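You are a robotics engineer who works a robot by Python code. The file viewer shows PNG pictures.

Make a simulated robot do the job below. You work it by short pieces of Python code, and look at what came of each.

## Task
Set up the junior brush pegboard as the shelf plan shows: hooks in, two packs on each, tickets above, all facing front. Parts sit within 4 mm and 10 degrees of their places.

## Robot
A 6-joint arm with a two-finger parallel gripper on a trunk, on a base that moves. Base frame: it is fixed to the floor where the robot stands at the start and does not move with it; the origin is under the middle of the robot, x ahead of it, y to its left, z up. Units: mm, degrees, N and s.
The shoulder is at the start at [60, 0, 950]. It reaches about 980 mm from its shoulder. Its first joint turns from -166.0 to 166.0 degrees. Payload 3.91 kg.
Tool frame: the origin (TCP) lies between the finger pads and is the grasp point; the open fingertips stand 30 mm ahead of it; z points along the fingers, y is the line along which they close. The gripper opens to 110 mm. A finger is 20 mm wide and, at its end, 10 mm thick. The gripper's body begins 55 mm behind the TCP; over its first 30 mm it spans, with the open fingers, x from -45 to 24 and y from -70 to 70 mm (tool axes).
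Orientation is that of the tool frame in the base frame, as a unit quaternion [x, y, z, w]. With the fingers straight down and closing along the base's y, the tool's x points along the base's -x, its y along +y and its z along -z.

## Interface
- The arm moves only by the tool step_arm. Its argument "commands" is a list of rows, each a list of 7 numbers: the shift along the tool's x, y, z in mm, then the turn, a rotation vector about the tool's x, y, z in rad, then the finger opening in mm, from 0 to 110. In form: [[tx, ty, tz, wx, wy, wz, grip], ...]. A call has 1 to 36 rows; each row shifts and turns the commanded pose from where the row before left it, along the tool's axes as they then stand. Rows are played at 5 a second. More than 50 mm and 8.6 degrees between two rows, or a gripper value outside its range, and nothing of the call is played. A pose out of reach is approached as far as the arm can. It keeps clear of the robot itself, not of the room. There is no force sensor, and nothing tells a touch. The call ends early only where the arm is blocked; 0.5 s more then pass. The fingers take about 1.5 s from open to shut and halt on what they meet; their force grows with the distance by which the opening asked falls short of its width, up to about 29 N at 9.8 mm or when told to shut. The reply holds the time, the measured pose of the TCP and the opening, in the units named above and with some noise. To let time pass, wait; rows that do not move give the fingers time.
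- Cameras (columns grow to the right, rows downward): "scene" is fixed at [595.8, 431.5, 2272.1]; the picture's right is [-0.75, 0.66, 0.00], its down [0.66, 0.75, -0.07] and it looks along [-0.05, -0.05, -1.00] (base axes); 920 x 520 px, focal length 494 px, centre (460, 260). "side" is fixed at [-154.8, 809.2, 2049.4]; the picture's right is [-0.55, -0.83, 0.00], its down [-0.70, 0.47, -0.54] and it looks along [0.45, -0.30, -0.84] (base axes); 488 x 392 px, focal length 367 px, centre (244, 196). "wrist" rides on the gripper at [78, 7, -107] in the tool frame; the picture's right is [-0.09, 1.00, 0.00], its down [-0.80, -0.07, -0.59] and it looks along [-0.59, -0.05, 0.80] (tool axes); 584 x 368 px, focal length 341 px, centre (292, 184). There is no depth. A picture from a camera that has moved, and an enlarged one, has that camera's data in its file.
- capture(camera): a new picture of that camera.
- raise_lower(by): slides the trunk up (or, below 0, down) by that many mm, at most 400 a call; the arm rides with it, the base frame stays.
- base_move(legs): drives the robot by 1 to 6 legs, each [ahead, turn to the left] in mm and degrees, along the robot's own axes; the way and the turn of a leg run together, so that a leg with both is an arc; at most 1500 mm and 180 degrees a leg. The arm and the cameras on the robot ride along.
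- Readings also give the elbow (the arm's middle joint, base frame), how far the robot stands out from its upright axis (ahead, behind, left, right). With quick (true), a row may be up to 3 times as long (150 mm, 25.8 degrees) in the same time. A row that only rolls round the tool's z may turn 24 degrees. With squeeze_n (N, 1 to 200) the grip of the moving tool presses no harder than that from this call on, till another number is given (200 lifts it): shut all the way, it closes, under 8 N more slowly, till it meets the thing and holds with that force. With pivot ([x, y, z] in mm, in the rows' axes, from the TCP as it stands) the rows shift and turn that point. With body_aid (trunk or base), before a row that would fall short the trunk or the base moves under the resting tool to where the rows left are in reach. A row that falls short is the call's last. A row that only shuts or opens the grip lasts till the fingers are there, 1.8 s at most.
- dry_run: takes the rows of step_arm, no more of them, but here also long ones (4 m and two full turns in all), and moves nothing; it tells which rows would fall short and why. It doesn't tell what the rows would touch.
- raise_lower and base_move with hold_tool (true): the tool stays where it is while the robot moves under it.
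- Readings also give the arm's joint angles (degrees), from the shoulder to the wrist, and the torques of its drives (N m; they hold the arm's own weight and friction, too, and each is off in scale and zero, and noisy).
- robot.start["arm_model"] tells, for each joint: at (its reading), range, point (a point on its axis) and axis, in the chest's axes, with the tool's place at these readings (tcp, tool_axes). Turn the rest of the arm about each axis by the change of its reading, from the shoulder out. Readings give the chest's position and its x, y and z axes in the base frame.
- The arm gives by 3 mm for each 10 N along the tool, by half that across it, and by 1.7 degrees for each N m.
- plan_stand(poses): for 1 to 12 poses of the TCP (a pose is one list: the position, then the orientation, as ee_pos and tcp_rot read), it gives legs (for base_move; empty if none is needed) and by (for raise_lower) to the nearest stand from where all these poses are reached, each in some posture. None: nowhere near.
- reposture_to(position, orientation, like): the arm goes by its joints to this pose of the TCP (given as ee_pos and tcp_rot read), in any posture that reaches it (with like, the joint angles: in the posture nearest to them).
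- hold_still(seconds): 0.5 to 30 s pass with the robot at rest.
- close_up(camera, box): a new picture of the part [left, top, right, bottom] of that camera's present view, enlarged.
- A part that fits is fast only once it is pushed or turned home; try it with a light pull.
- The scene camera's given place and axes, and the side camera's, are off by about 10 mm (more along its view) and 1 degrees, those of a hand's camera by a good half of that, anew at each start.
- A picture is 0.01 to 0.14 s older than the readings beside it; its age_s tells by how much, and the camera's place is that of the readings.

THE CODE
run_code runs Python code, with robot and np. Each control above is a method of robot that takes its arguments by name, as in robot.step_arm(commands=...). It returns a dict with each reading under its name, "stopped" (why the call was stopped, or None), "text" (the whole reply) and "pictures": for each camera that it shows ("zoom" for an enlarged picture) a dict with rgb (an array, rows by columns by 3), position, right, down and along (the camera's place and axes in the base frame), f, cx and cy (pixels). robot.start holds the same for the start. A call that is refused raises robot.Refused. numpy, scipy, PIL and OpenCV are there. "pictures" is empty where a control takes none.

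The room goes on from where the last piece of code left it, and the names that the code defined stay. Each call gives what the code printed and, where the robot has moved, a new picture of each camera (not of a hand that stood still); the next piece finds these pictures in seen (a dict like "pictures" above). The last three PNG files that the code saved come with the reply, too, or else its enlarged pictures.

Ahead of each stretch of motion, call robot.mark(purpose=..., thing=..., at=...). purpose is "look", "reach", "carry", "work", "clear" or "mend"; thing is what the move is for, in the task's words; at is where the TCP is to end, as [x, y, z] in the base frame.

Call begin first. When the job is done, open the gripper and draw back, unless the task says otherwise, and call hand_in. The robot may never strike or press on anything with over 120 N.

Request:
begin()

```text
The code runs in /workdir/runs/start0.
t: 0.0
ee_pos: [380.0, -271.4, 1326.3]
tcp_rot: [0.0, 1.0, 0.0, 0.0]
gripper_width: 110.1
joint angles: [40.4, 9.1, 0.0, 55.7, 0.0, 115.2, -40.4]
joint torques: [0.44, -12.74, -0.2, -7.77, -0.03, 0.02, 0.0]
elbow: [137.7, -62.5, 1336.6]
trunk travel left (down, up): [-375.0, 235.0]
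robot x, y, heading: [0.3, 0.4, 0.0]
stands out: [435.0, 260.0, 275.0, 342.0]
chest position: [0.3, 0.4, 950.0]
chest axes: [[1.0, 0.0001, -0.0001], [-0.0001, 1.0, 0.0], [0.0001, 0.0, 1.0]]
at 0 s; pictures: scene, wrist, side
```

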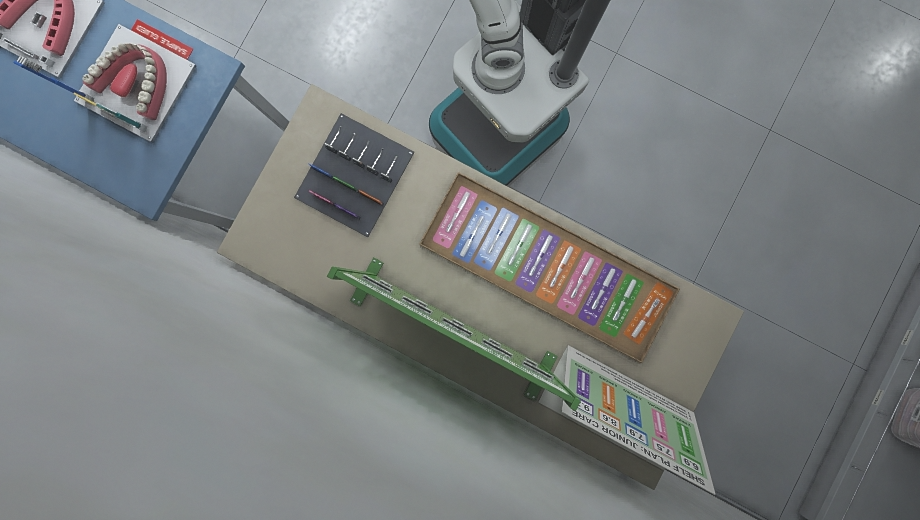

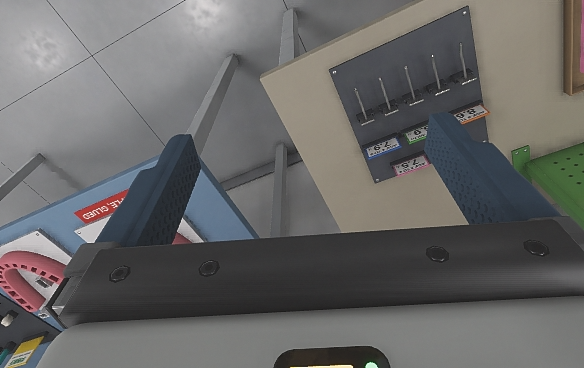

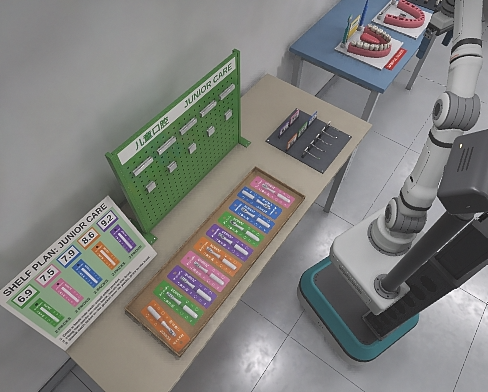

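```python
import json
print({k:v for k,v in robot.start.items() if k not in('pictures',)})
for c,p in robot.start['pictures'].items():
    print(c,{k:(v if k!='rgb' else v.shape) for k,v in p.items()})
from PIL import Image
def save(p,name):
    Image.fromarray(p['rgb']).save(name)
Z={}
r=robot.close_up(camera='side',box=[0,190,170,360]);Z['plan']=r['pictures']['zoom'];save(Z['plan'],'a.png')
r=robot.close_up(camera='side',box=[95,40,260,245]);Z['board']=r['pictures']['zoom'];save(Z['board'],'b.png')
r=robot.close_up(camera='side',box=[255,95,365,185]);Z['mat_s']=r['pictures']['zoom'];save(Z['mat_s'],'c.png')
print({k:(v if k!='rgb' else v.shape) for k,v in Z['plan'].items()})
```

```text
{'stopped': None, 'text': 't: 0.0\nee_pos: [380.0, -271.4, 1326.3]\ntcp_rot: [0.0, 1.0, 0.0, 0.0]\ngripper_width: 110.1\njoint angles: [40.4, 9.1, 0.0, 55.7, 0.0, 115.2, -40.4]\njoint torques: [0.44, -12.74, -0.2, -7.77, -0.03, 0.02, 0.0]\nelbow: [137.7, -62.5, 1336.6]\ntrunk travel left (down, up): [-375.0, 235.0]\nrobot x, y, heading: [0.3, 0.4, 0.0]\nstands out: [435.0, 260.0, 275.0, 342.0]\nchest position: [0.3, 0.4, 950.0]\nchest axes: [[1.0, 0.0001, -0.0001], [-0.0001, 1.0, 0.0], [0.0001, 0.0, 1.0]]', 't': 0.0, 'ee_pos': [380.0, -271.4, 1326.3], 'tcp_rot': [0.0, 1.0, 0.0, 0.0], 'gripper_width': 110.1, 'joint angles': [40.4, 9.1, 0.0, 55.7, 0.0, 115.2, -40.4], 'joint torques': [0.44, -12.74, -0.2, -7.77, -0.03, 0.02, 0.0], 'elbow': [137.7, -62.5, 1336.6], 'trunk travel left (down, up)': [-375.0, 235.0], 'robot x, y, heading': [0.3, 0.4, 0.0], 'stands out': [435.0, 260.0, 275.0, 342.0], 'chest position': [0.3, 0.4, 950.0], 'chest axes': [[1.0, 0.0001, -0.0001], [-0.0001, 1.0, 0.0], [0.0001, 0.0, 1.0]], 'arm_model': {'at': [40.43, 9.07, 0.0, 55.74, 0.0, 115.16, -40.44], 'range': [[-164.0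, 164.0], [-84.0, 118.0], [0.0, 0.0], [2.0, 147.0], [-164.0, 164.0], [-115.0, 115.0], [-172.0, 172.0]], 'point': [[60.0, 0.0, -159.8], [59.9, 0.0, 0.2], [74.3, -12.3, 118.7], [136.4, -65.1, 389.2], [205.7, -124.2, 473.8], [379.0, -271.9, 580.8], [379.0, -271.9, 510.8]], 'axis': [[0.0001, 0.0, -1.0], [0.6486, 0.7612, 0.0], [0.0, 0.0, 0.0], [0.6486, 0.7612, 0.0], [0.6888, -0.5869, 0.4255], [0.6486, 0.7611, 0.0], [0.0003, -0.0003, -1.0]], 'slides': [False, False, False, False, False, False, False], 'tcp': [379.0, -271.9, 375.8], 'tool_axes': [[-1.0, 0.0, -0.0003], [0.0, 1.0, -0.0003], [0.0003, -0.0003, -1.0]]}}
scene {'position': array([ 595.8,  431.5, 2272.1]), 'right': array([-0.7485,  0.6632,  0.    ]), 'down': array([ 0.6615,  0.7465, -0.0716]), 'along': array([-0.0475, -0.0536, -0.9974]), 'f': 494.5, 'cx': 460.0, 'cy': 260.0, 'age_s': 0.081, 'rgb': (520, 920, 3)}
wrist {'position': array([ 302.1, -265.3, 1432.7]), 'right': array([ 8.91e-02,  9.96e-01, -3.00e-04]), 'down': array([ 0.8006, -0.0714,  0.5949]), 'along': array([ 0.5925, -0.0534, -0.8038]), 'f': 340.6, 'cx': 292.0, 'cy': 184.0, 'age_s': 0.109, 'rgb': (368, 584, 3)}
side {'position': array([-154.8,  809.2, 2049.4]), 'right': array([-0.5538, -0.8326,  0.    ]), 'down': array([-0.7024,  0.4672, -0.5369]), 'along': array([ 0.4471, -0.2974, -0.8436]), 'f': 367.3, 'cx': 244.0, 'cy': 196.0, 'age_s': 0.101, 'rgb': (392, 488, 3)}
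{'position': array([-154.8,  809.2, 2049.4]), 'right': array([-0.5538, -0.8326,  0.    ]), 'down': array([-0.7024,  0.4672, -0.5369]), 'along': array([ 0.4471, -0.2974, -0.8436]), 'f': 847.0, 'cx': 562.6, 'cy': 13.8, 'age_s': 0.101, 'rgb': (392, 488, 3)}
at 0 s; pictures: a.png, b.png, c.png
```

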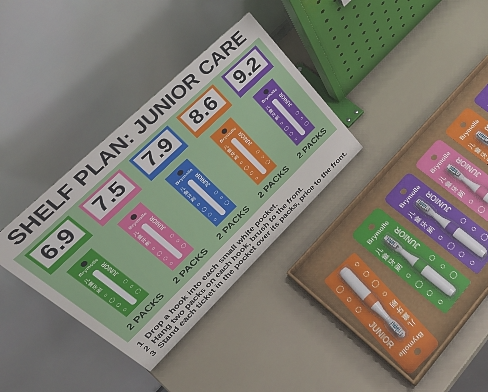

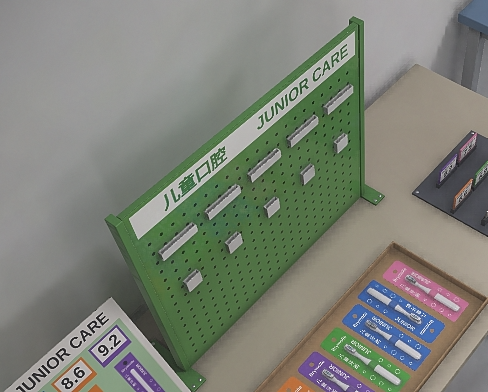

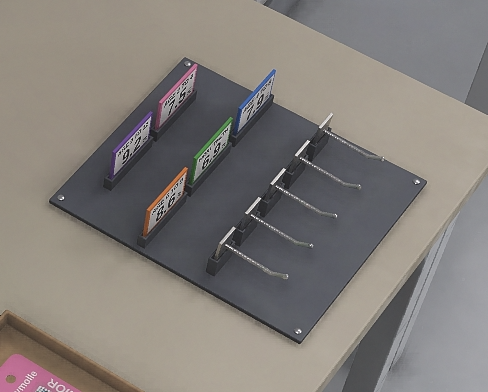

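```python
def zoom(cam,box,name=None,up=2):
    r=robot.close_up(camera=cam,box=box);p=r['pictures']['zoom']
    if name:
        im=Image.fromarray(p['rgb']); im=im.resize((im.width*up,im.height*up),Image.LANCZOS) if up!=1 else im; im.save(name)
    return p
Z['plan2']=zoom('side',[40,240,130,345],'a.png')
Z['mat_c']=zoom('scene',[285,105,425,245],'b.png',1)
Z['tray_c']=zoom('scene',[410,165,690,370],'c.png',2)
```

```text
at 0 s; pictures: a.png, b.png, c.png
```

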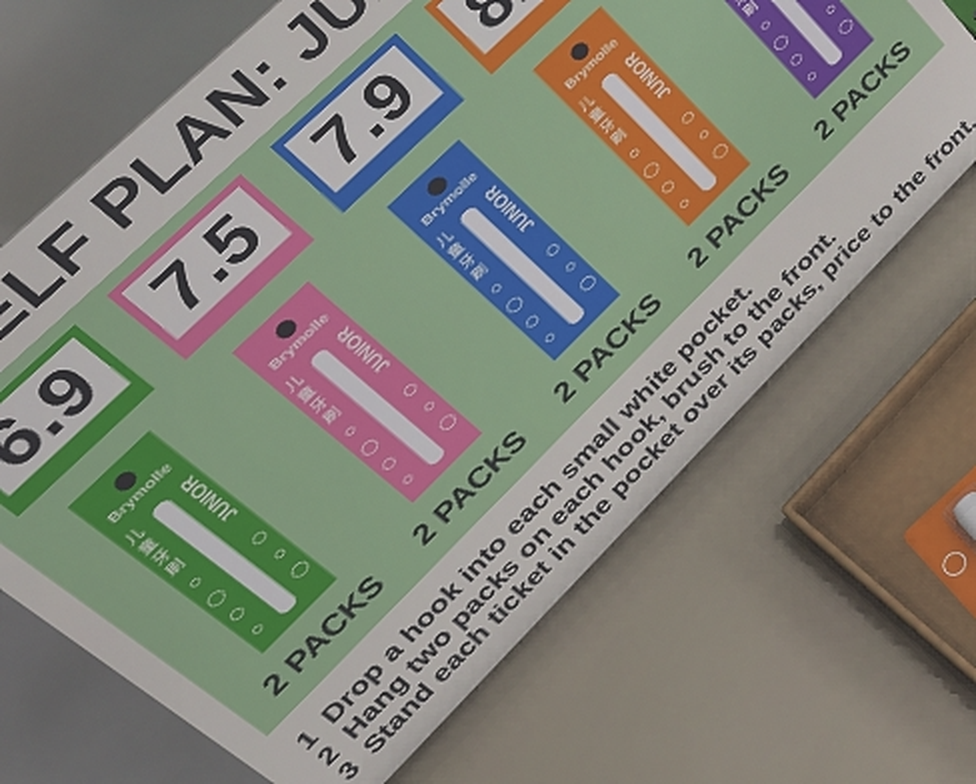

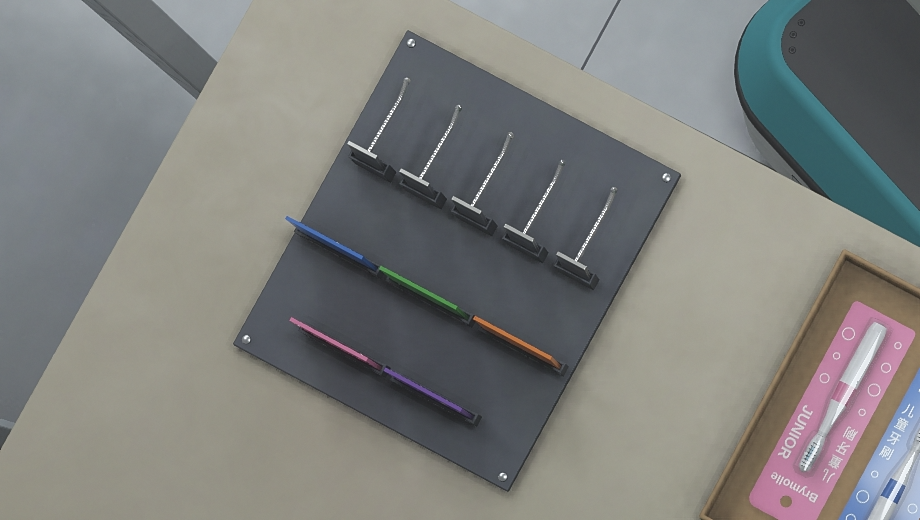

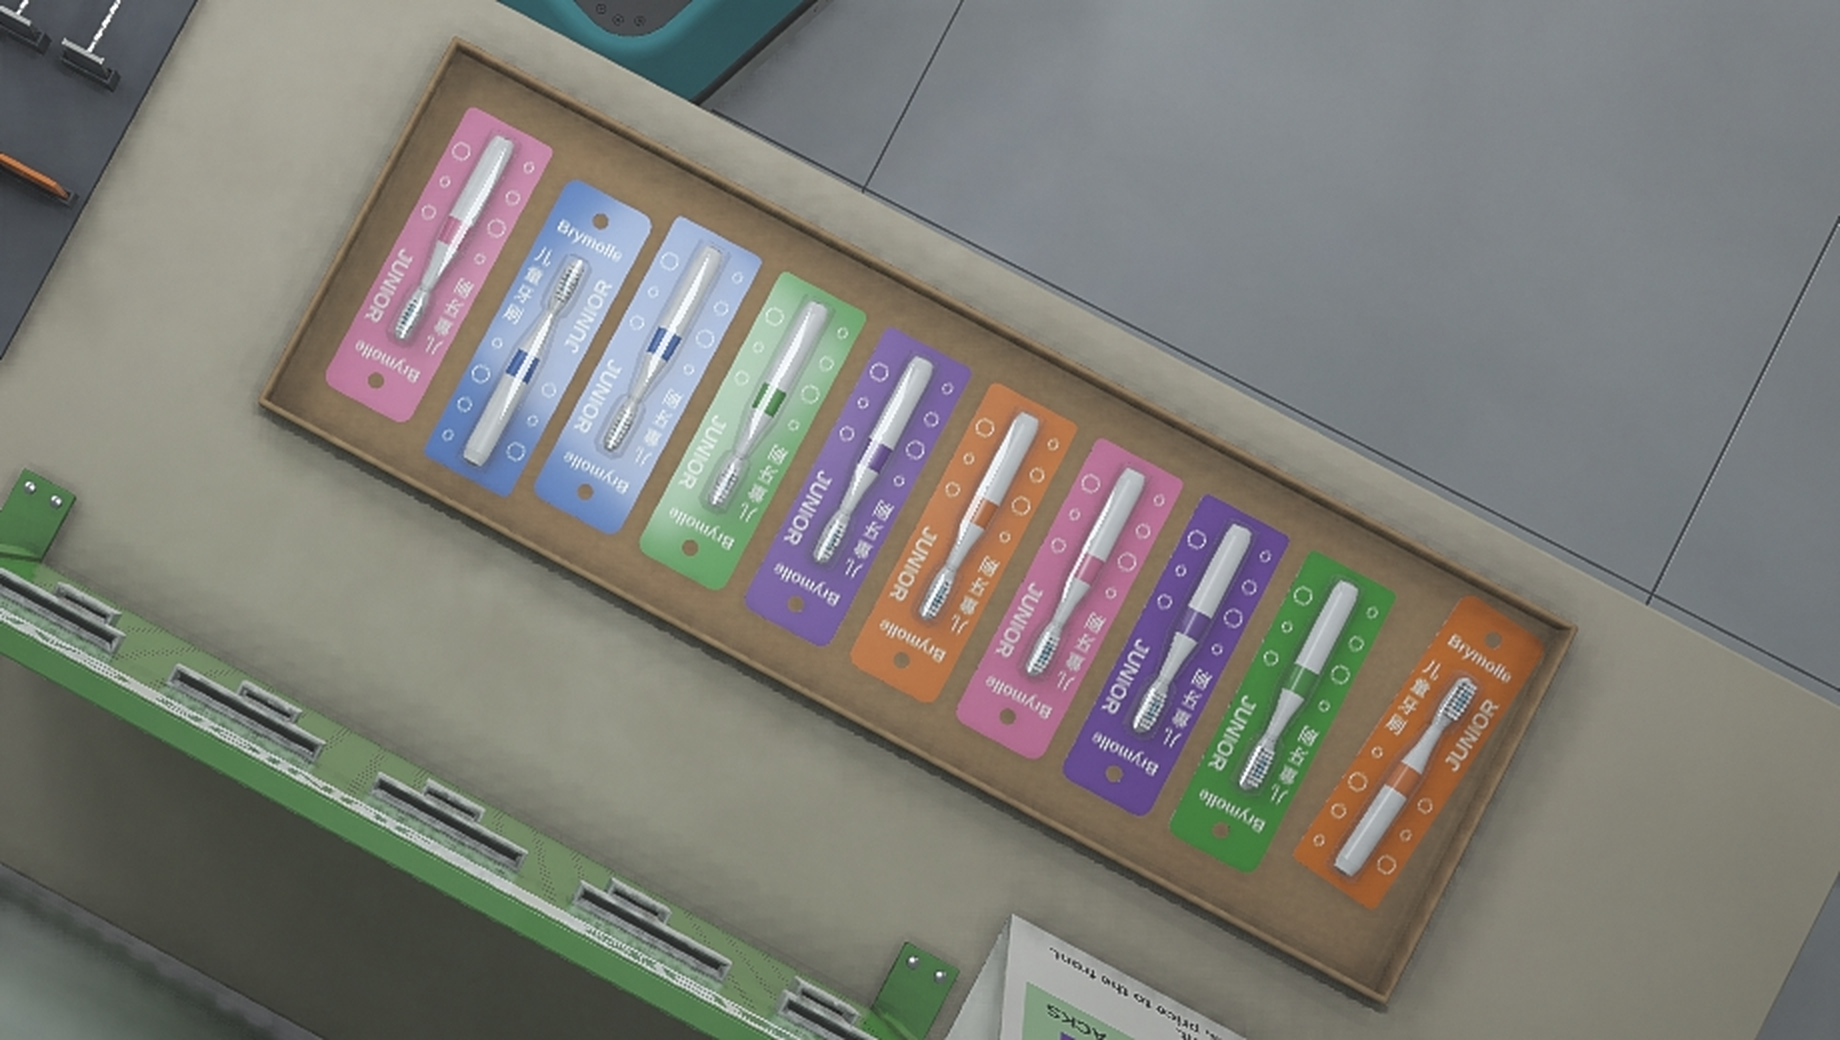

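```python
Z['hooks_s']=zoom('side',[296,118,356,166],'a.png',2)
Z['hooks_w']=zoom('wrist',[340,30,500,180],'b.png',2)
Z['board_s1']=zoom('side',[122,140,192,200],'c.png',2)
```

```text
at 0 s; pictures: a.png, b.png, c.png
```

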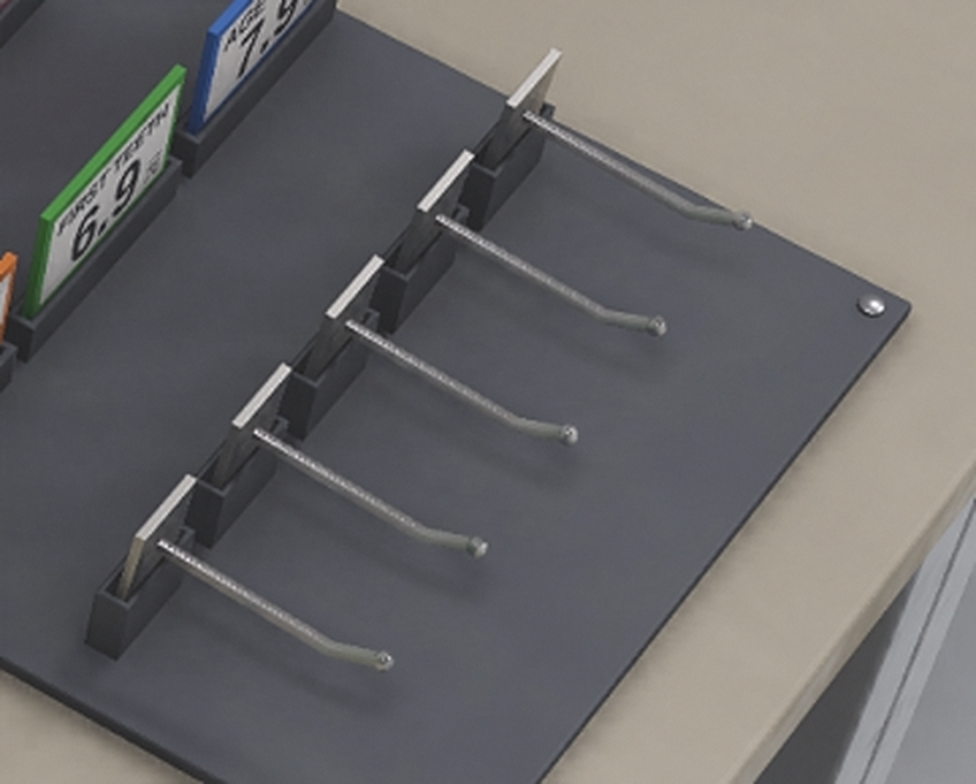

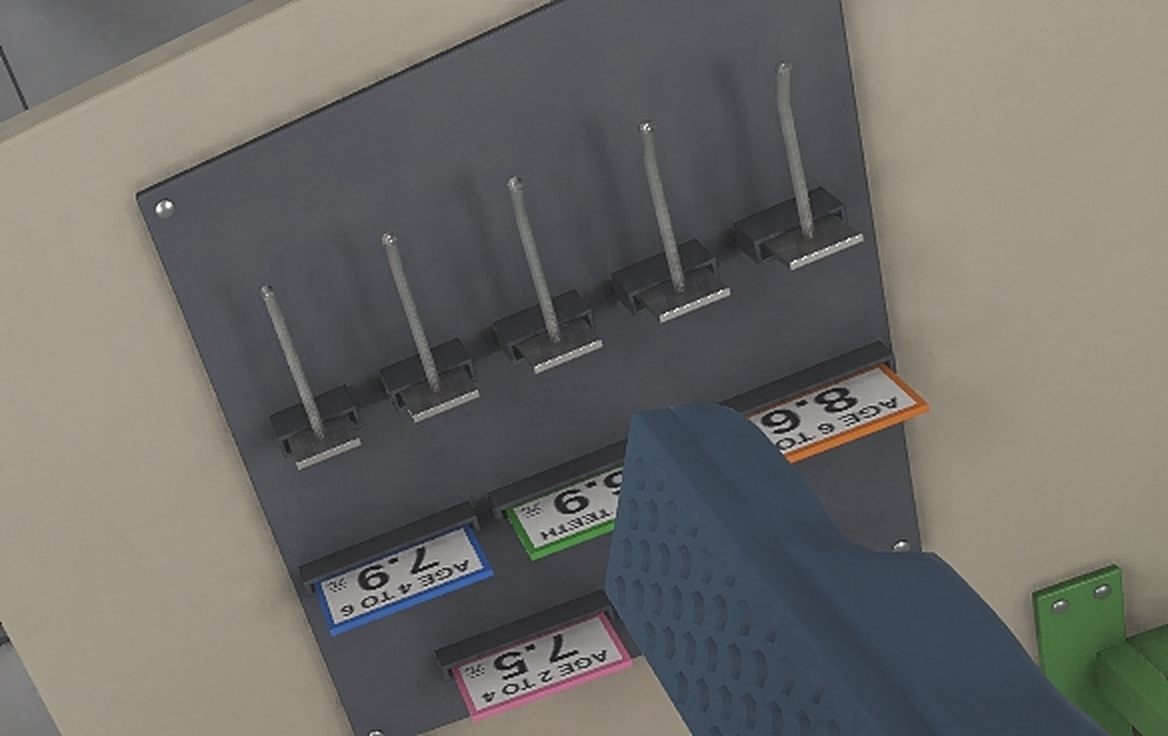

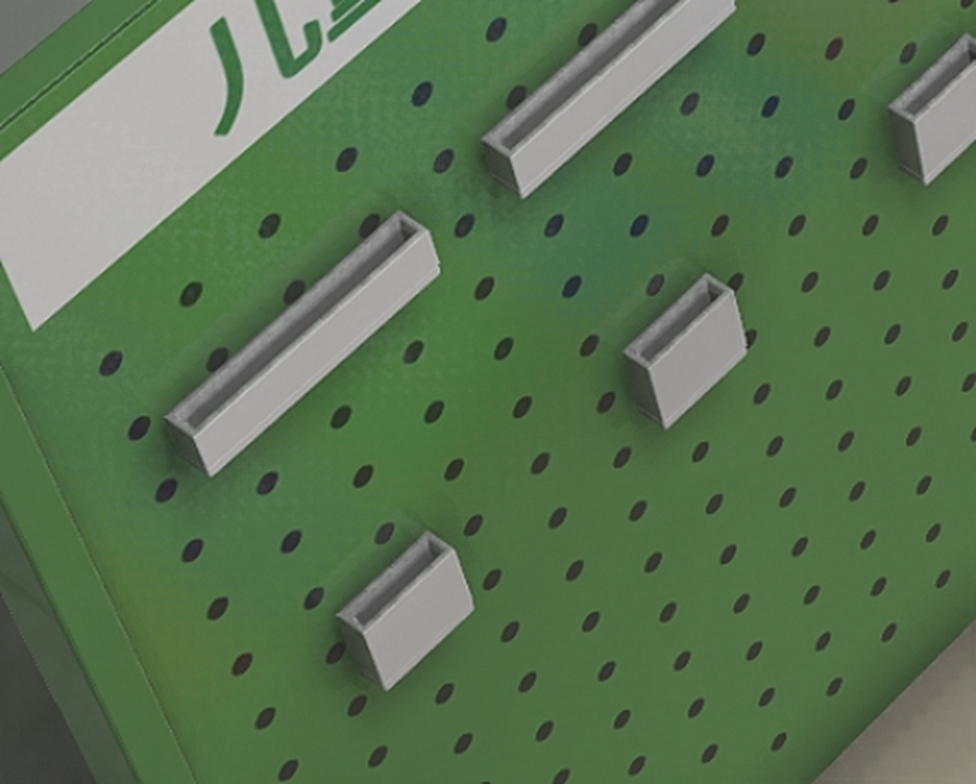

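```python
from scipy.spatial.transform import Rotation as Rot
from scipy.optimize import least_squares
import cv2
np.set_printoptions(precision=2,suppress=True,linewidth=160)
def ray(p,u,v):
    d=np.array(p['along'])+np.array(p['right'])*(u-p['cx'])/p['f']+np.array(p['down'])*(v-p['cy'])/p['f']
    return np.array(p['position'],float),d/np.linalg.norm(d)
def proj(p,X):
    d=np.asarray(X,float)-p['position']
    z=d@p['along']
    return np.stack([p['cx']+p['f']*(d@p['right'])/z,p['cy']+p['f']*(d@p['down'])/z],-1)
def tri(obs):
    A=np.zeros((3,3));b=np.zeros(3);R=[]
    for p,u,v in obs:
        o,d=ray(p,u,v);M=np.eye(3)-np.outer(d,d);A+=M;b+=M@o;R.append((o,M))
    X=np.linalg.solve(A,b)
    return X,[round(float(np.linalg.norm(M@(X-o))),2) for o,M in R]
def onz(p,u,v,z):
    o,d=ray(p,u,v);return o+d*(z-o[2])/d[2]
S=robot.start['pictures']
# mat screws
print(tri([(Z['mat_c'],411,43),(Z['mat_s'],417,182),(Z['hooks_w'],165/2,208/2)]))
print(tri([(Z['mat_c'],411,43),(Z['mat_s'],417,182)]))
print(tri([(Z['mat_c'],667,177),(Z['mat_s'],298,331)]))
print(tri([(Z['mat_c'],502,477),(Z['mat_s'],61,198),(Z['hooks_w'],901/2,547/2)]))
print(tri([(Z['mat_c'],247,339),(Z['mat_s'],188,64)]))
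print('tips')
for a,b,c in zip([(407,80),(458,107),(510,134),(561,161),(613,189)],[(742,220),(656,326),(569,434),(478,547),(383,660)],[(267,291),(389,239),(515,184),(646,127),(784,67)]):
    print(tri([(Z['mat_c'],*a),(Z['hooks_s'],b[0]/2,b[1]/2),(Z['hooks_w'],c[0]/2,c[1]/2)]))
print('table corners',tri([(S['scene'],311,85),(S['side'],372,125),(S['wrist'],261,77)]))
print(tri([(S['scene'],219,251),(S['side'],267,73)]))
print(onz(S['scene'],742,308,760),onz(S['scene'],654,488,760))
Z['board_c1']=zoom('scene',[320,245,470,345],'a.png',2)
Z['board_c2']=zoom('scene',[440,315,590,415],'b.png',2)
Z['board_s2']=zoom('side',[180,75,260,155],'c.png',2)
```

```text
(array([ 509.5 , -206.58,  804.06]), [7.18, 6.97, 7.05])
(array([ 507.35, -210.92,  795.93]), [5.68, 5.68])
(array([425.34,  16.62, 800.55]), [8.06, 8.06])
(array([689.6 , 110.36, 800.19]), [7.75, 7.18, 4.04])
(array([ 765.38, -109.35,  806.69]), [4.47, 4.47])
tips
(array([ 533.81, -172.01,  836.29]), [7.06, 6.61, 5.69])
(array([ 518.25, -128.34,  835.43]), [7.69, 6.94, 6.04])
(array([502.28, -84.6 , 834.67]), [8.16, 7.0, 6.37])
(array([486.63, -40.91, 833.24]), [8.95, 7.48, 6.59])
(array([470.99,   3.56, 832.48]), [9.4, 7.58, 6.43])
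table corners (array([ 511.73, -346.81,  795.3 ]), [7.19, 6.21, 5.49])
(array([1042.78, -132.71,  820.41]), [5.09, 5.09])
[ -21.69 1029.3   760.  ] [ 542.75 1239.74  760.  ]
at 0 s; pictures: a.png, b.png, c.png
```

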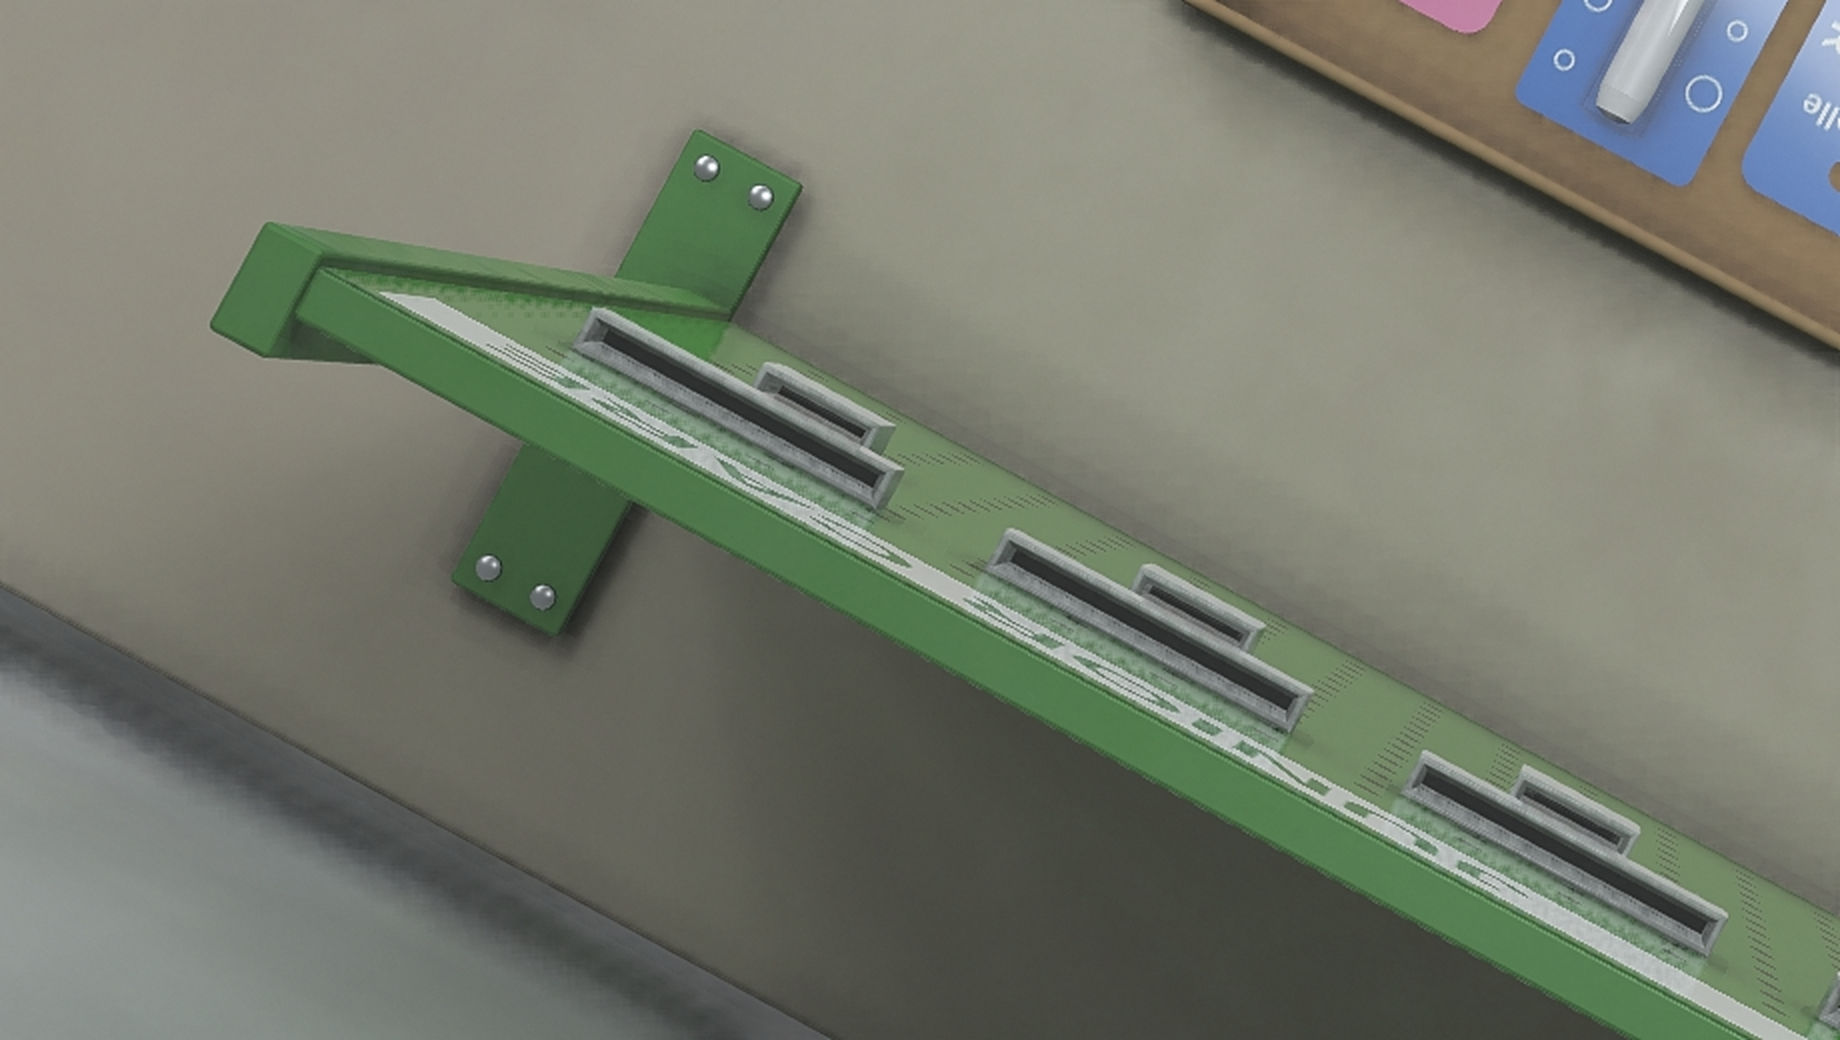

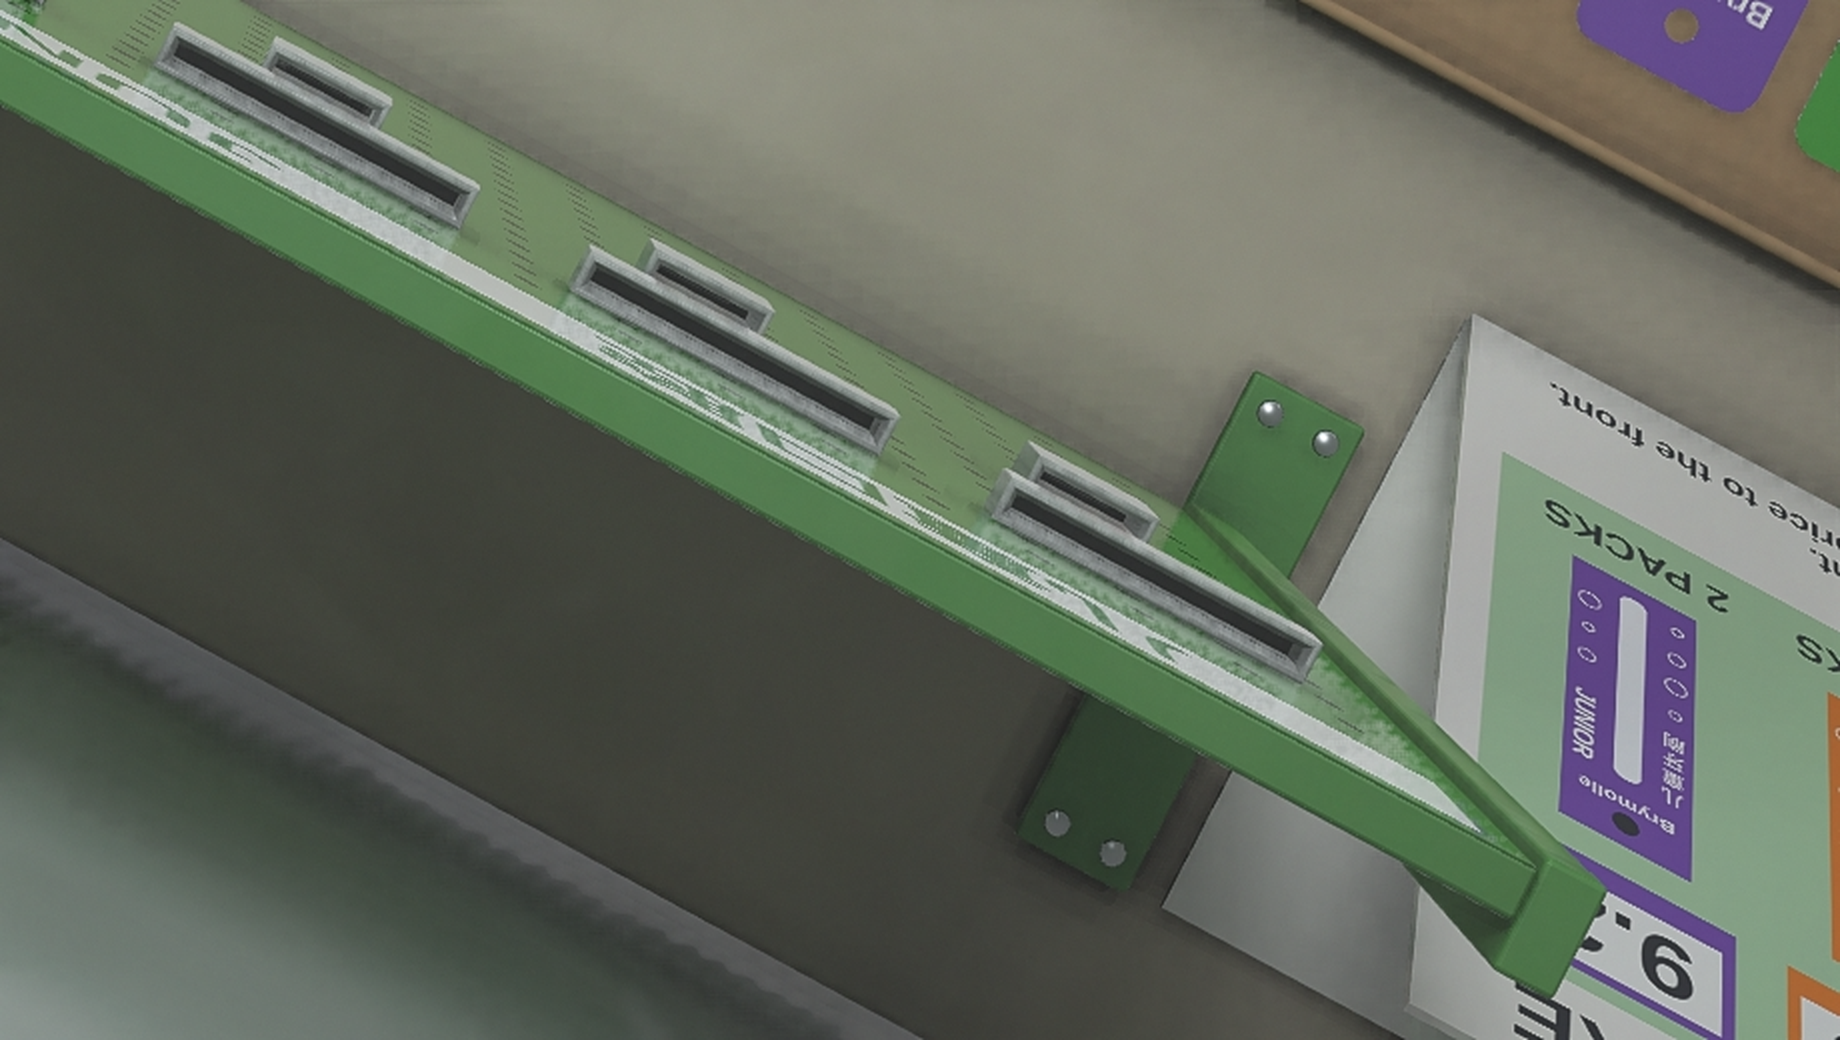

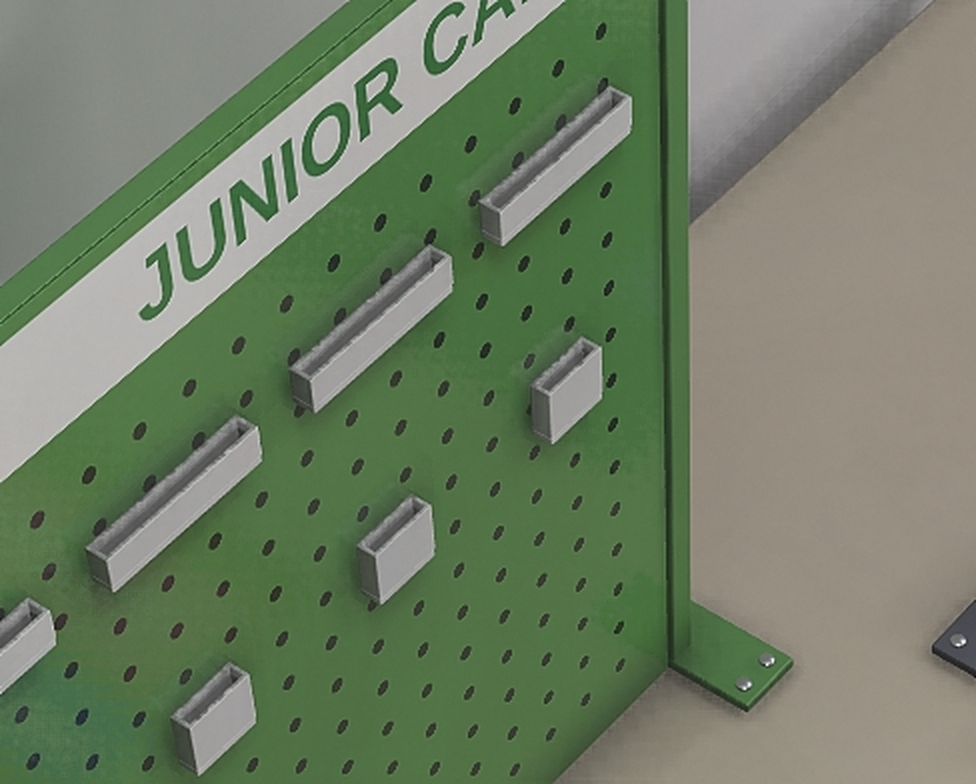

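```python
Z['tray_s1']=zoom('side',[205,160,315,250],'a.png',2)
Z['tray_s2']=zoom('side',[160,215,270,305],'b.png',2)
Z['tray_s3']=zoom('side',[120,270,230,360],'c.png',2)
```

```text
at 0 s; pictures: a.png, b.png, c.png
```

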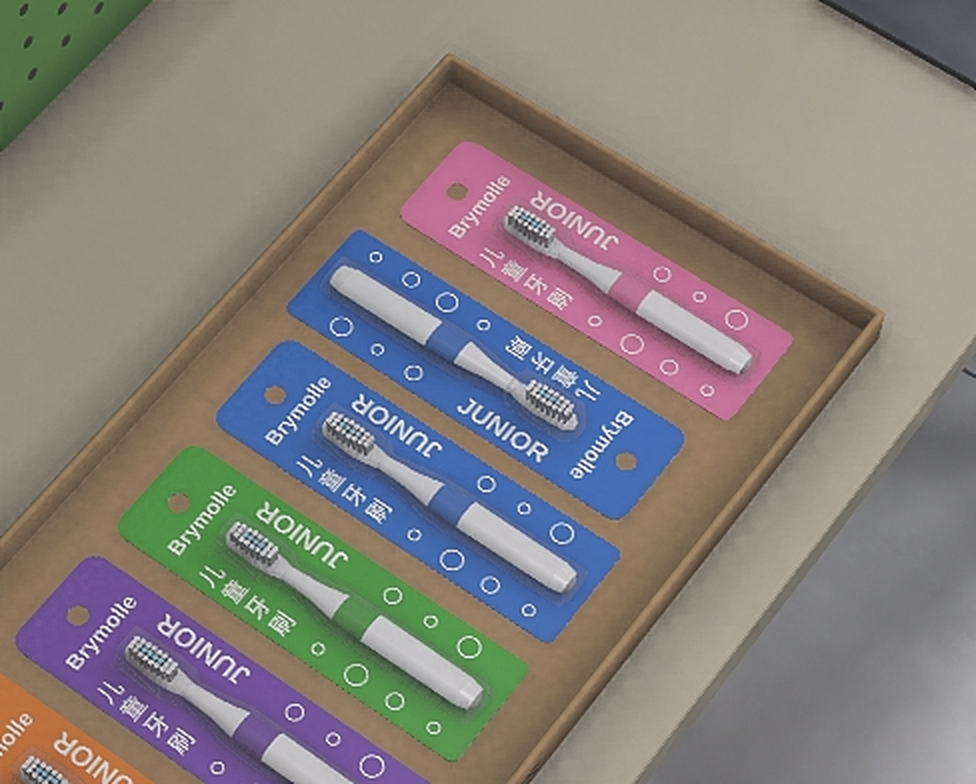

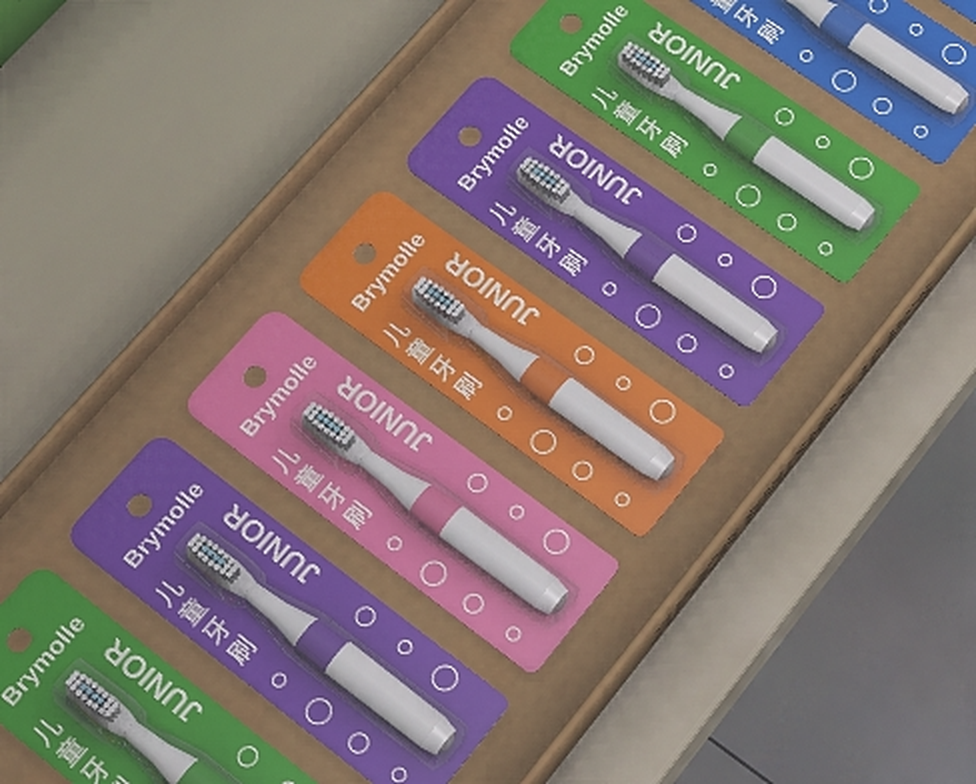

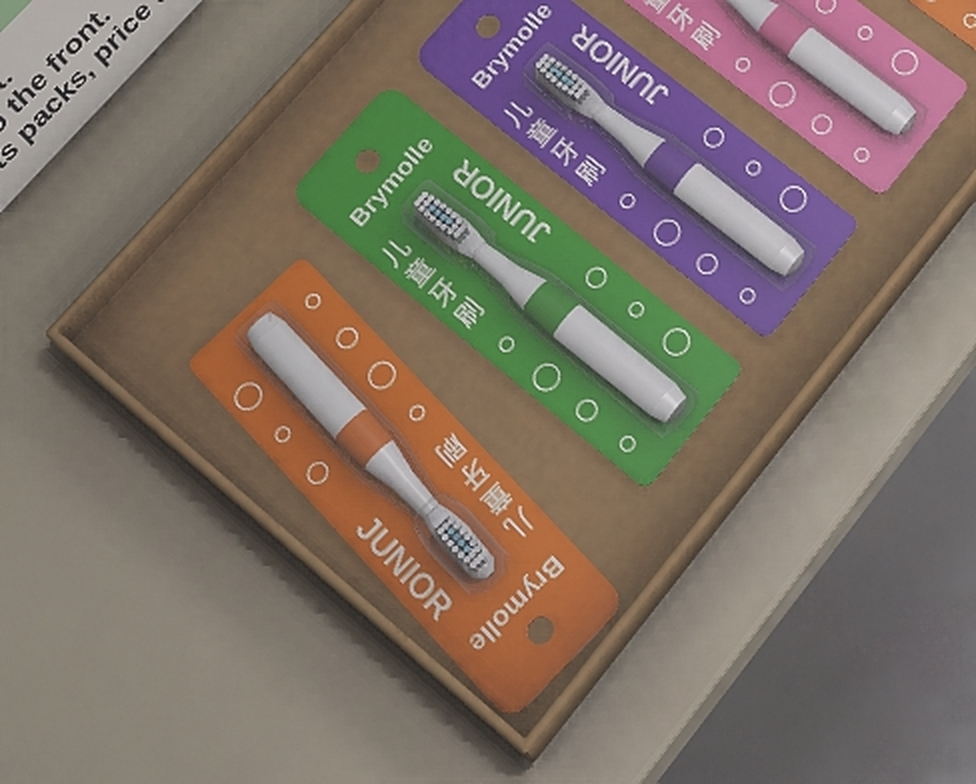

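```python
OBS=[]  # (point, picture key, u, v, sigma px)
CAM={}  # picture key -> camera name
for k in Z: CAM[k]='scene' if k.endswith(('_c','_c1','_c2')) else ('wrist' if k.endswith('_w') else 'side')
def add(key,d,sc=2,sig=0.7):
    for n,(u,v) in d.items(): OBS.append((n,key,u/sc,v/sc,sig))
add('mat_c',dict(m1=(411,43),m2=(667,177),m3=(502,477),m4=(247,339),t0=(407,80),t1=(458,107),t2=(510,134),t3=(561,161),t4=(613,189)),1,1.0)
add('mat_s',dict(m1=(417,182),m2=(298,331),m3=(61,198),m4=(188,64)),1,1.0)
add('hooks_s',dict(m1=(871,305),t0=(742,220),t1=(656,326),t2=(569,434),t3=(478,547),t4=(383,660)))
add('board_s2',dict(m3=(958,640),f1=(767,661),f2=(744,685),T4fr=(631,96),T4fl=(498,212),T3fr=(452,257),T3fl=(310,381),T2fr=(260,427),T2fl=(107,561),P4fr=(601,347),P4fl=(550,397),P3fr=(432,505),P3fl=(377,557),P2fr=(250,673),P2fl=(191,729)))
add('hooks_w',dict(m1=(165,208),m3=(901,547),f1=(1060,606),f2=(1102,591),t0=(267,291),t1=(389,239),t2=(515,184),t3=(646,127),t4=(784,67)))
add('board_c1',dict(f1=(706,168),f2=(761,197),T4fr=(597,308),T4fl=(903,468),T3fr=(1009,529),T3fl=(1313,690),T2fr=(1424,751),T2fl=(1727,914),P4fr=(768,363),P4fl=(885,425),P3fr=(1146,564),P3fl=(1261,627),P2fr=(1524,766),P2fl=(1640,829)),2,1.0)
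add('board_c2',dict(T2fr=(176,23),T2fl=(479,187),T1fr=(592,246),T1fl=(899,412),T0fr=(1008,469),T0fl=(1322,638),P2fr=(276,37),P2fl=(392,101),P1fr=(653,239),P1fl=(772,304),P0fr=(1034,444),P0fl=(1158,515)),2,1.0)
add('board_s1',dict(T0fr=(429,230),T0fl=(193,438),T1fl=(510,156),P0fr=(454,549),P0fl=(364,631),P1fr=(732,290),P1fl=(649,367),P2fl=(914,121)),2,1.0)
add('tray_c',dict(h0=(376,380),h1=(600,221),h2=(585,492),h3=(690,548),h4=(796,604),h5=(901,660),h6=(1007,717),h7=(1114,774),h8=(1220,831),h9=(1492,639)))
add('tray_s1',dict(h0=(457,191),h1=(626,461),h2=(275,395),h3=(178,503),h4=(78,615)))
add('tray_s2',dict(h3=(570,23),h4=(469,136),h5=(364,253),h6=(255,376),h7=(139,505),h8=(19,638)))
add('tray_s3',dict(h7=(488,26),h8=(367,160),h9=(539,630)))
CORR={c:np.zeros(6) for c in('scene','side','wrist')}
def corrected(p,c):
    R=np.stack([p['right'],p['down'],p['along']],1)
    U,_,Vt=np.linalg.svd(R);R=U@Vt
    R2=R@Rot.from_rotvec(np.radians(c[3:6])).as_matrix()
    q=dict(p);q['position']=np.array(p['position'])+R@c[:3];q['right'],q['down'],q['along']=R2.T
    return q
def cp(key): return corrected(Z[key],CORR[CAM[key]])
PT={}
def BA(extra=None,verbose=True):
    names=sorted({o[0] for o in OBS if sum(1 for q in OBS if q[0]==o[0])>=2})
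    obs=[o for o in OBS if o[0] in names]
    for n in names:
        if n not in PT: PT[n]=tri([(cp(o[1]),o[2],o[3]) for o in obs if o[0]==n])[0]
    cams=list(CORR);idx={n:i for i,n in enumerate(names)}
    x0=np.concatenate([CORR[c] for c in cams]+[PT[n] for n in names])
    keys=sorted({o[1] for o in obs})
    grp={k:(np.array([idx[o[0]] for o in obs if o[1]==k]),np.array([o[2:] for o in obs if o[1]==k])) for k in keys}
    pri={'scene':[7,7,14,.7,.7,.7],'side':[7,7,14,.7,.7,.7],'wrist':[4,4,7,.4,.4,.4]}
    def f(x):
        C={c:x[6*i:6*i+6] for i,c in enumerate(cams)};P=x[6*len(cams):].reshape(-1,3);r=[]
        for k in keys:
            ii,uv=grp[k];r.append(((proj(corrected(Z[k],C[CAM[k]]),P[ii])-uv[:,:2])/uv[:,2:3]).ravel())
        for c in cams:r.append(C[c]/pri[c])
        if extra:r.append(np.array(extra({n:P[idx[n]] for n in names})))
        return np.concatenate(r)
    s=least_squares(f,x0,loss='soft_l1',f_scale=2)
    for i,c in enumerate(cams):CORR[c]=s.x[6*i:6*i+6]
    for n,p in zip(names,s.x[6*len(cams):].reshape(-1,3)):PT[n]=p
    if verbose:
        print('cost',s.cost,CORR)
        for o in obs:
            e=proj(cp(o[1]),PT[o[0]])-o[2:4]
            if np.linalg.norm(e)>2*o[4]:print('res',o[:2],e)
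def extra(P):
    r=[]
    for g,s in(([f'h{i}' for i in range(10)],0.3),(['m1','m2','m3','m4'],0.3),([n for n in P if n[0]=='T' and n[2]=='f'],0.3),([n for n in P if n[0]=='P' and n[2]=='f'],0.3)):
        z=np.array([P[n][2] for n in g]);r+=list((z-z.mean())/s)
    return r
BA(extra)
d=PT['T0fl']-PT['T4fr'];TH=np.arctan2(-d[0],d[1]);print('theta',np.degrees(TH))
def setTH(t):
    global TH,RT
    TH=t;RT=Rot.from_euler('z',t).as_matrix()
setTH(TH)
def toT(X):return np.asarray(X)@RT
def frT(X):return np.asarray(X,float)@RT.T
for n in sorted(PT):print(n,PT[n],toT(PT[n]))
```

```text
cost 29.606471554319544 {'scene': array([ 4.53,  3.33, -5.09, -0.93, -0.46,  0.35]), 'side': array([ 0.65, -1.67, 13.46, -0.11, -0.19, -0.67]), 'wrist': array([-1.06, -0.1 , -1.03, -0.12, -0.09,  0.13])}
res ('P0fr', 'board_s1') [ 2.25 -0.82]
theta 20.060781404576886
P0fl [ 586.23  703.27 1026.7 ] [ 791.9   459.51 1026.7 ]
P0fr [ 597.    671.94 1026.56] [ 791.27  426.39 1026.56]
P1fl [ 621.69  604.63 1026.66] [ 791.37  354.69 1026.66]
P1fr [ 632.64  574.23 1026.62] [ 791.23  322.39 1026.62]
P2fl [ 657.25  507.01 1026.65] [ 791.29  250.8  1026.65]
P2fr [ 668.02  476.74 1026.73] [ 791.02  218.68 1026.73]
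P3fl [ 692.89  409.22 1026.6 ] [ 791.22  146.72 1026.6 ]
P3fr [ 703.77  379.03 1026.69] [ 791.08  114.62 1026.69]
P4fl [ 728.39  311.67 1026.56] [ 791.11   42.91 1026.56]
P4fr [ 739.88  281.25 1026.65] [ 791.46   10.39 1026.65]
T0fl [ 578.19  724.13 1135.09] [ 791.5   481.87 1135.09]
T0fr [ 604.64  651.44 1135.  ] [ 791.41  404.52 1135.  ]
T1fl [ 614.26  625.86 1135.12] [ 791.67  377.19 1135.12]
T2fl [ 649.96  527.72 1135.01] [ 791.54  272.75 1135.01]
T2fr [ 675.82  456.05 1135.09] [ 791.25  196.56 1135.09]
T3fl [ 685.3   430.03 1135.06] [ 791.23  168.87 1135.06]
T3fr [ 711.59  358.11 1135.02] [ 791.25   92.29 1135.02]
T4fl [ 720.79  332.6  1135.2 ] [ 791.15   65.17 1135.2 ]
T4fr [ 747.6   260.19 1135.1 ] [ 791.5   -12.04 1135.1 ]
f1 [744.18 196.48 783.09] [766.42 -70.7  783.09]
f2 [737.9  213.24 782.94] [766.28 -52.81 782.94]
h0 [546.98 286.57 784.08] [612.1   81.56 784.08]
h1 [383.18 305.04 784.06] [464.56 155.1  784.06]
h2 [498.55 419.69 784.06] [612.26 223.21 784.06]
h3 [474.46 486.08 784.06] [612.4  293.84 784.06]
h4 [450.17 552.4  784.09] [612.35 364.47 784.09]
h5 [426.27 618.72 784.09] [612.64 434.97 784.09]
h6 [402.   684.94 784.08] [612.56 505.49 784.08]
h7 [377.7  751.49 784.09] [612.56 576.34 784.09]
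h8 [353.95 817.63 784.09] [612.94 646.61 784.09]
h9 [158.16 842.84 784.11] [437.67 737.46 784.11]
m1 [ 524.8  -205.44  783.92] [ 422.49 -372.99  783.92]
m2 [441.74  20.84 783.95] [ 422.09 -131.95  783.95]
m3 [706.29 116.77 783.9 ] [ 703.5  -132.58  783.9 ]
m4 [ 787.89 -109.31  783.92] [ 702.59 -372.94  783.92]
t0 [ 549.29 -170.18  816.64] [ 457.59 -348.27  816.64]
t1 [ 532.97 -125.33  816.78] [ 457.65 -300.55  816.78]
t2 [516.38 -80.69 817.15] [ 457.37 -252.92  817.15]
t3 [500.11 -36.   816.56] [ 457.42 -205.36  816.56]
t4 [483.91   9.23 816.96] [ 457.72 -157.32  816.96]
at 0 s; pictures: none, as the robot has not moved
```

```python
from PIL import ImageDraw
def ortho(p,origin,ex,ey,w,h,res=0.25,name=None,grid=10,frame=True,labels=None,o2=(0,0)):
    # origin/ex/ey in table frame; picture x along ex, y along ey
    xs=(np.arange(int(w/res))+.5)*res;ys=(np.arange(int(h/res))+.5)*res
    X=np.array(origin,float)+xs[None,:,None]*np.array(ex,float)+ys[:,None,None]*np.array(ey,float)
    uv=proj(p,frT(X.reshape(-1,3))).reshape(len(ys),len(xs),2).astype(np.float32)-0.5
    im=cv2.remap(np.ascontiguousarray(p['rgb']),uv[...,0],uv[...,1],cv2.INTER_CUBIC)
    if name:
        I=Image.fromarray(im);D=ImageDraw.Draw(I)
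        for e,n,hor in((ex,w,True),(ey,h,False)):
            k=int(np.argmax(np.abs(e)));s=np.sign(e[k]);a=origin[k];lo,hi=sorted([a,a+s*n])
            for g in np.arange(np.ceil(lo/grid)*grid,hi,grid):
                t=(g-a)*s/res
                if hor:D.line([(t,0),(t,8)],fill='yellow');D.text((t+2,8),'%g'%g,fill='yellow')
                else:D.line([(0,t),(8,t)],fill='yellow');D.text((10,t-5),'%g'%g,fill='yellow')
        I.save(name)
    return im
def top(p,z,A0,A1,L0,L1,res=0.25,name=None,grid=10):
    return ortho(p,[A1,L1,z],[0,-1,0],[-1,0,0],L1-L0,A1-A0,res,name,grid)
def front(p,A,L0,L1,z0,z1,res=0.25,name=None,grid=10):
    return ortho(p,[A,L1,z1],[0,-1,0],[0,0,-1],L1-L0,z1-z0,res,name,grid)
def addpic(key,cam,box,name=None,up=2):
    Z[key]=zoom(cam,box,name,up);CAM[key]=cam;return Z[key]
addpic('hk_c','scene',[318,125,412,187],'a.png',2)
addpic('tk_c','scene',[298,158,392,226],'b.png',2)
addpic('tk_s','side',[272,105,324,153],'c.png',2)
```

```text
at 0 s; pictures: a.png, b.png, c.png
```

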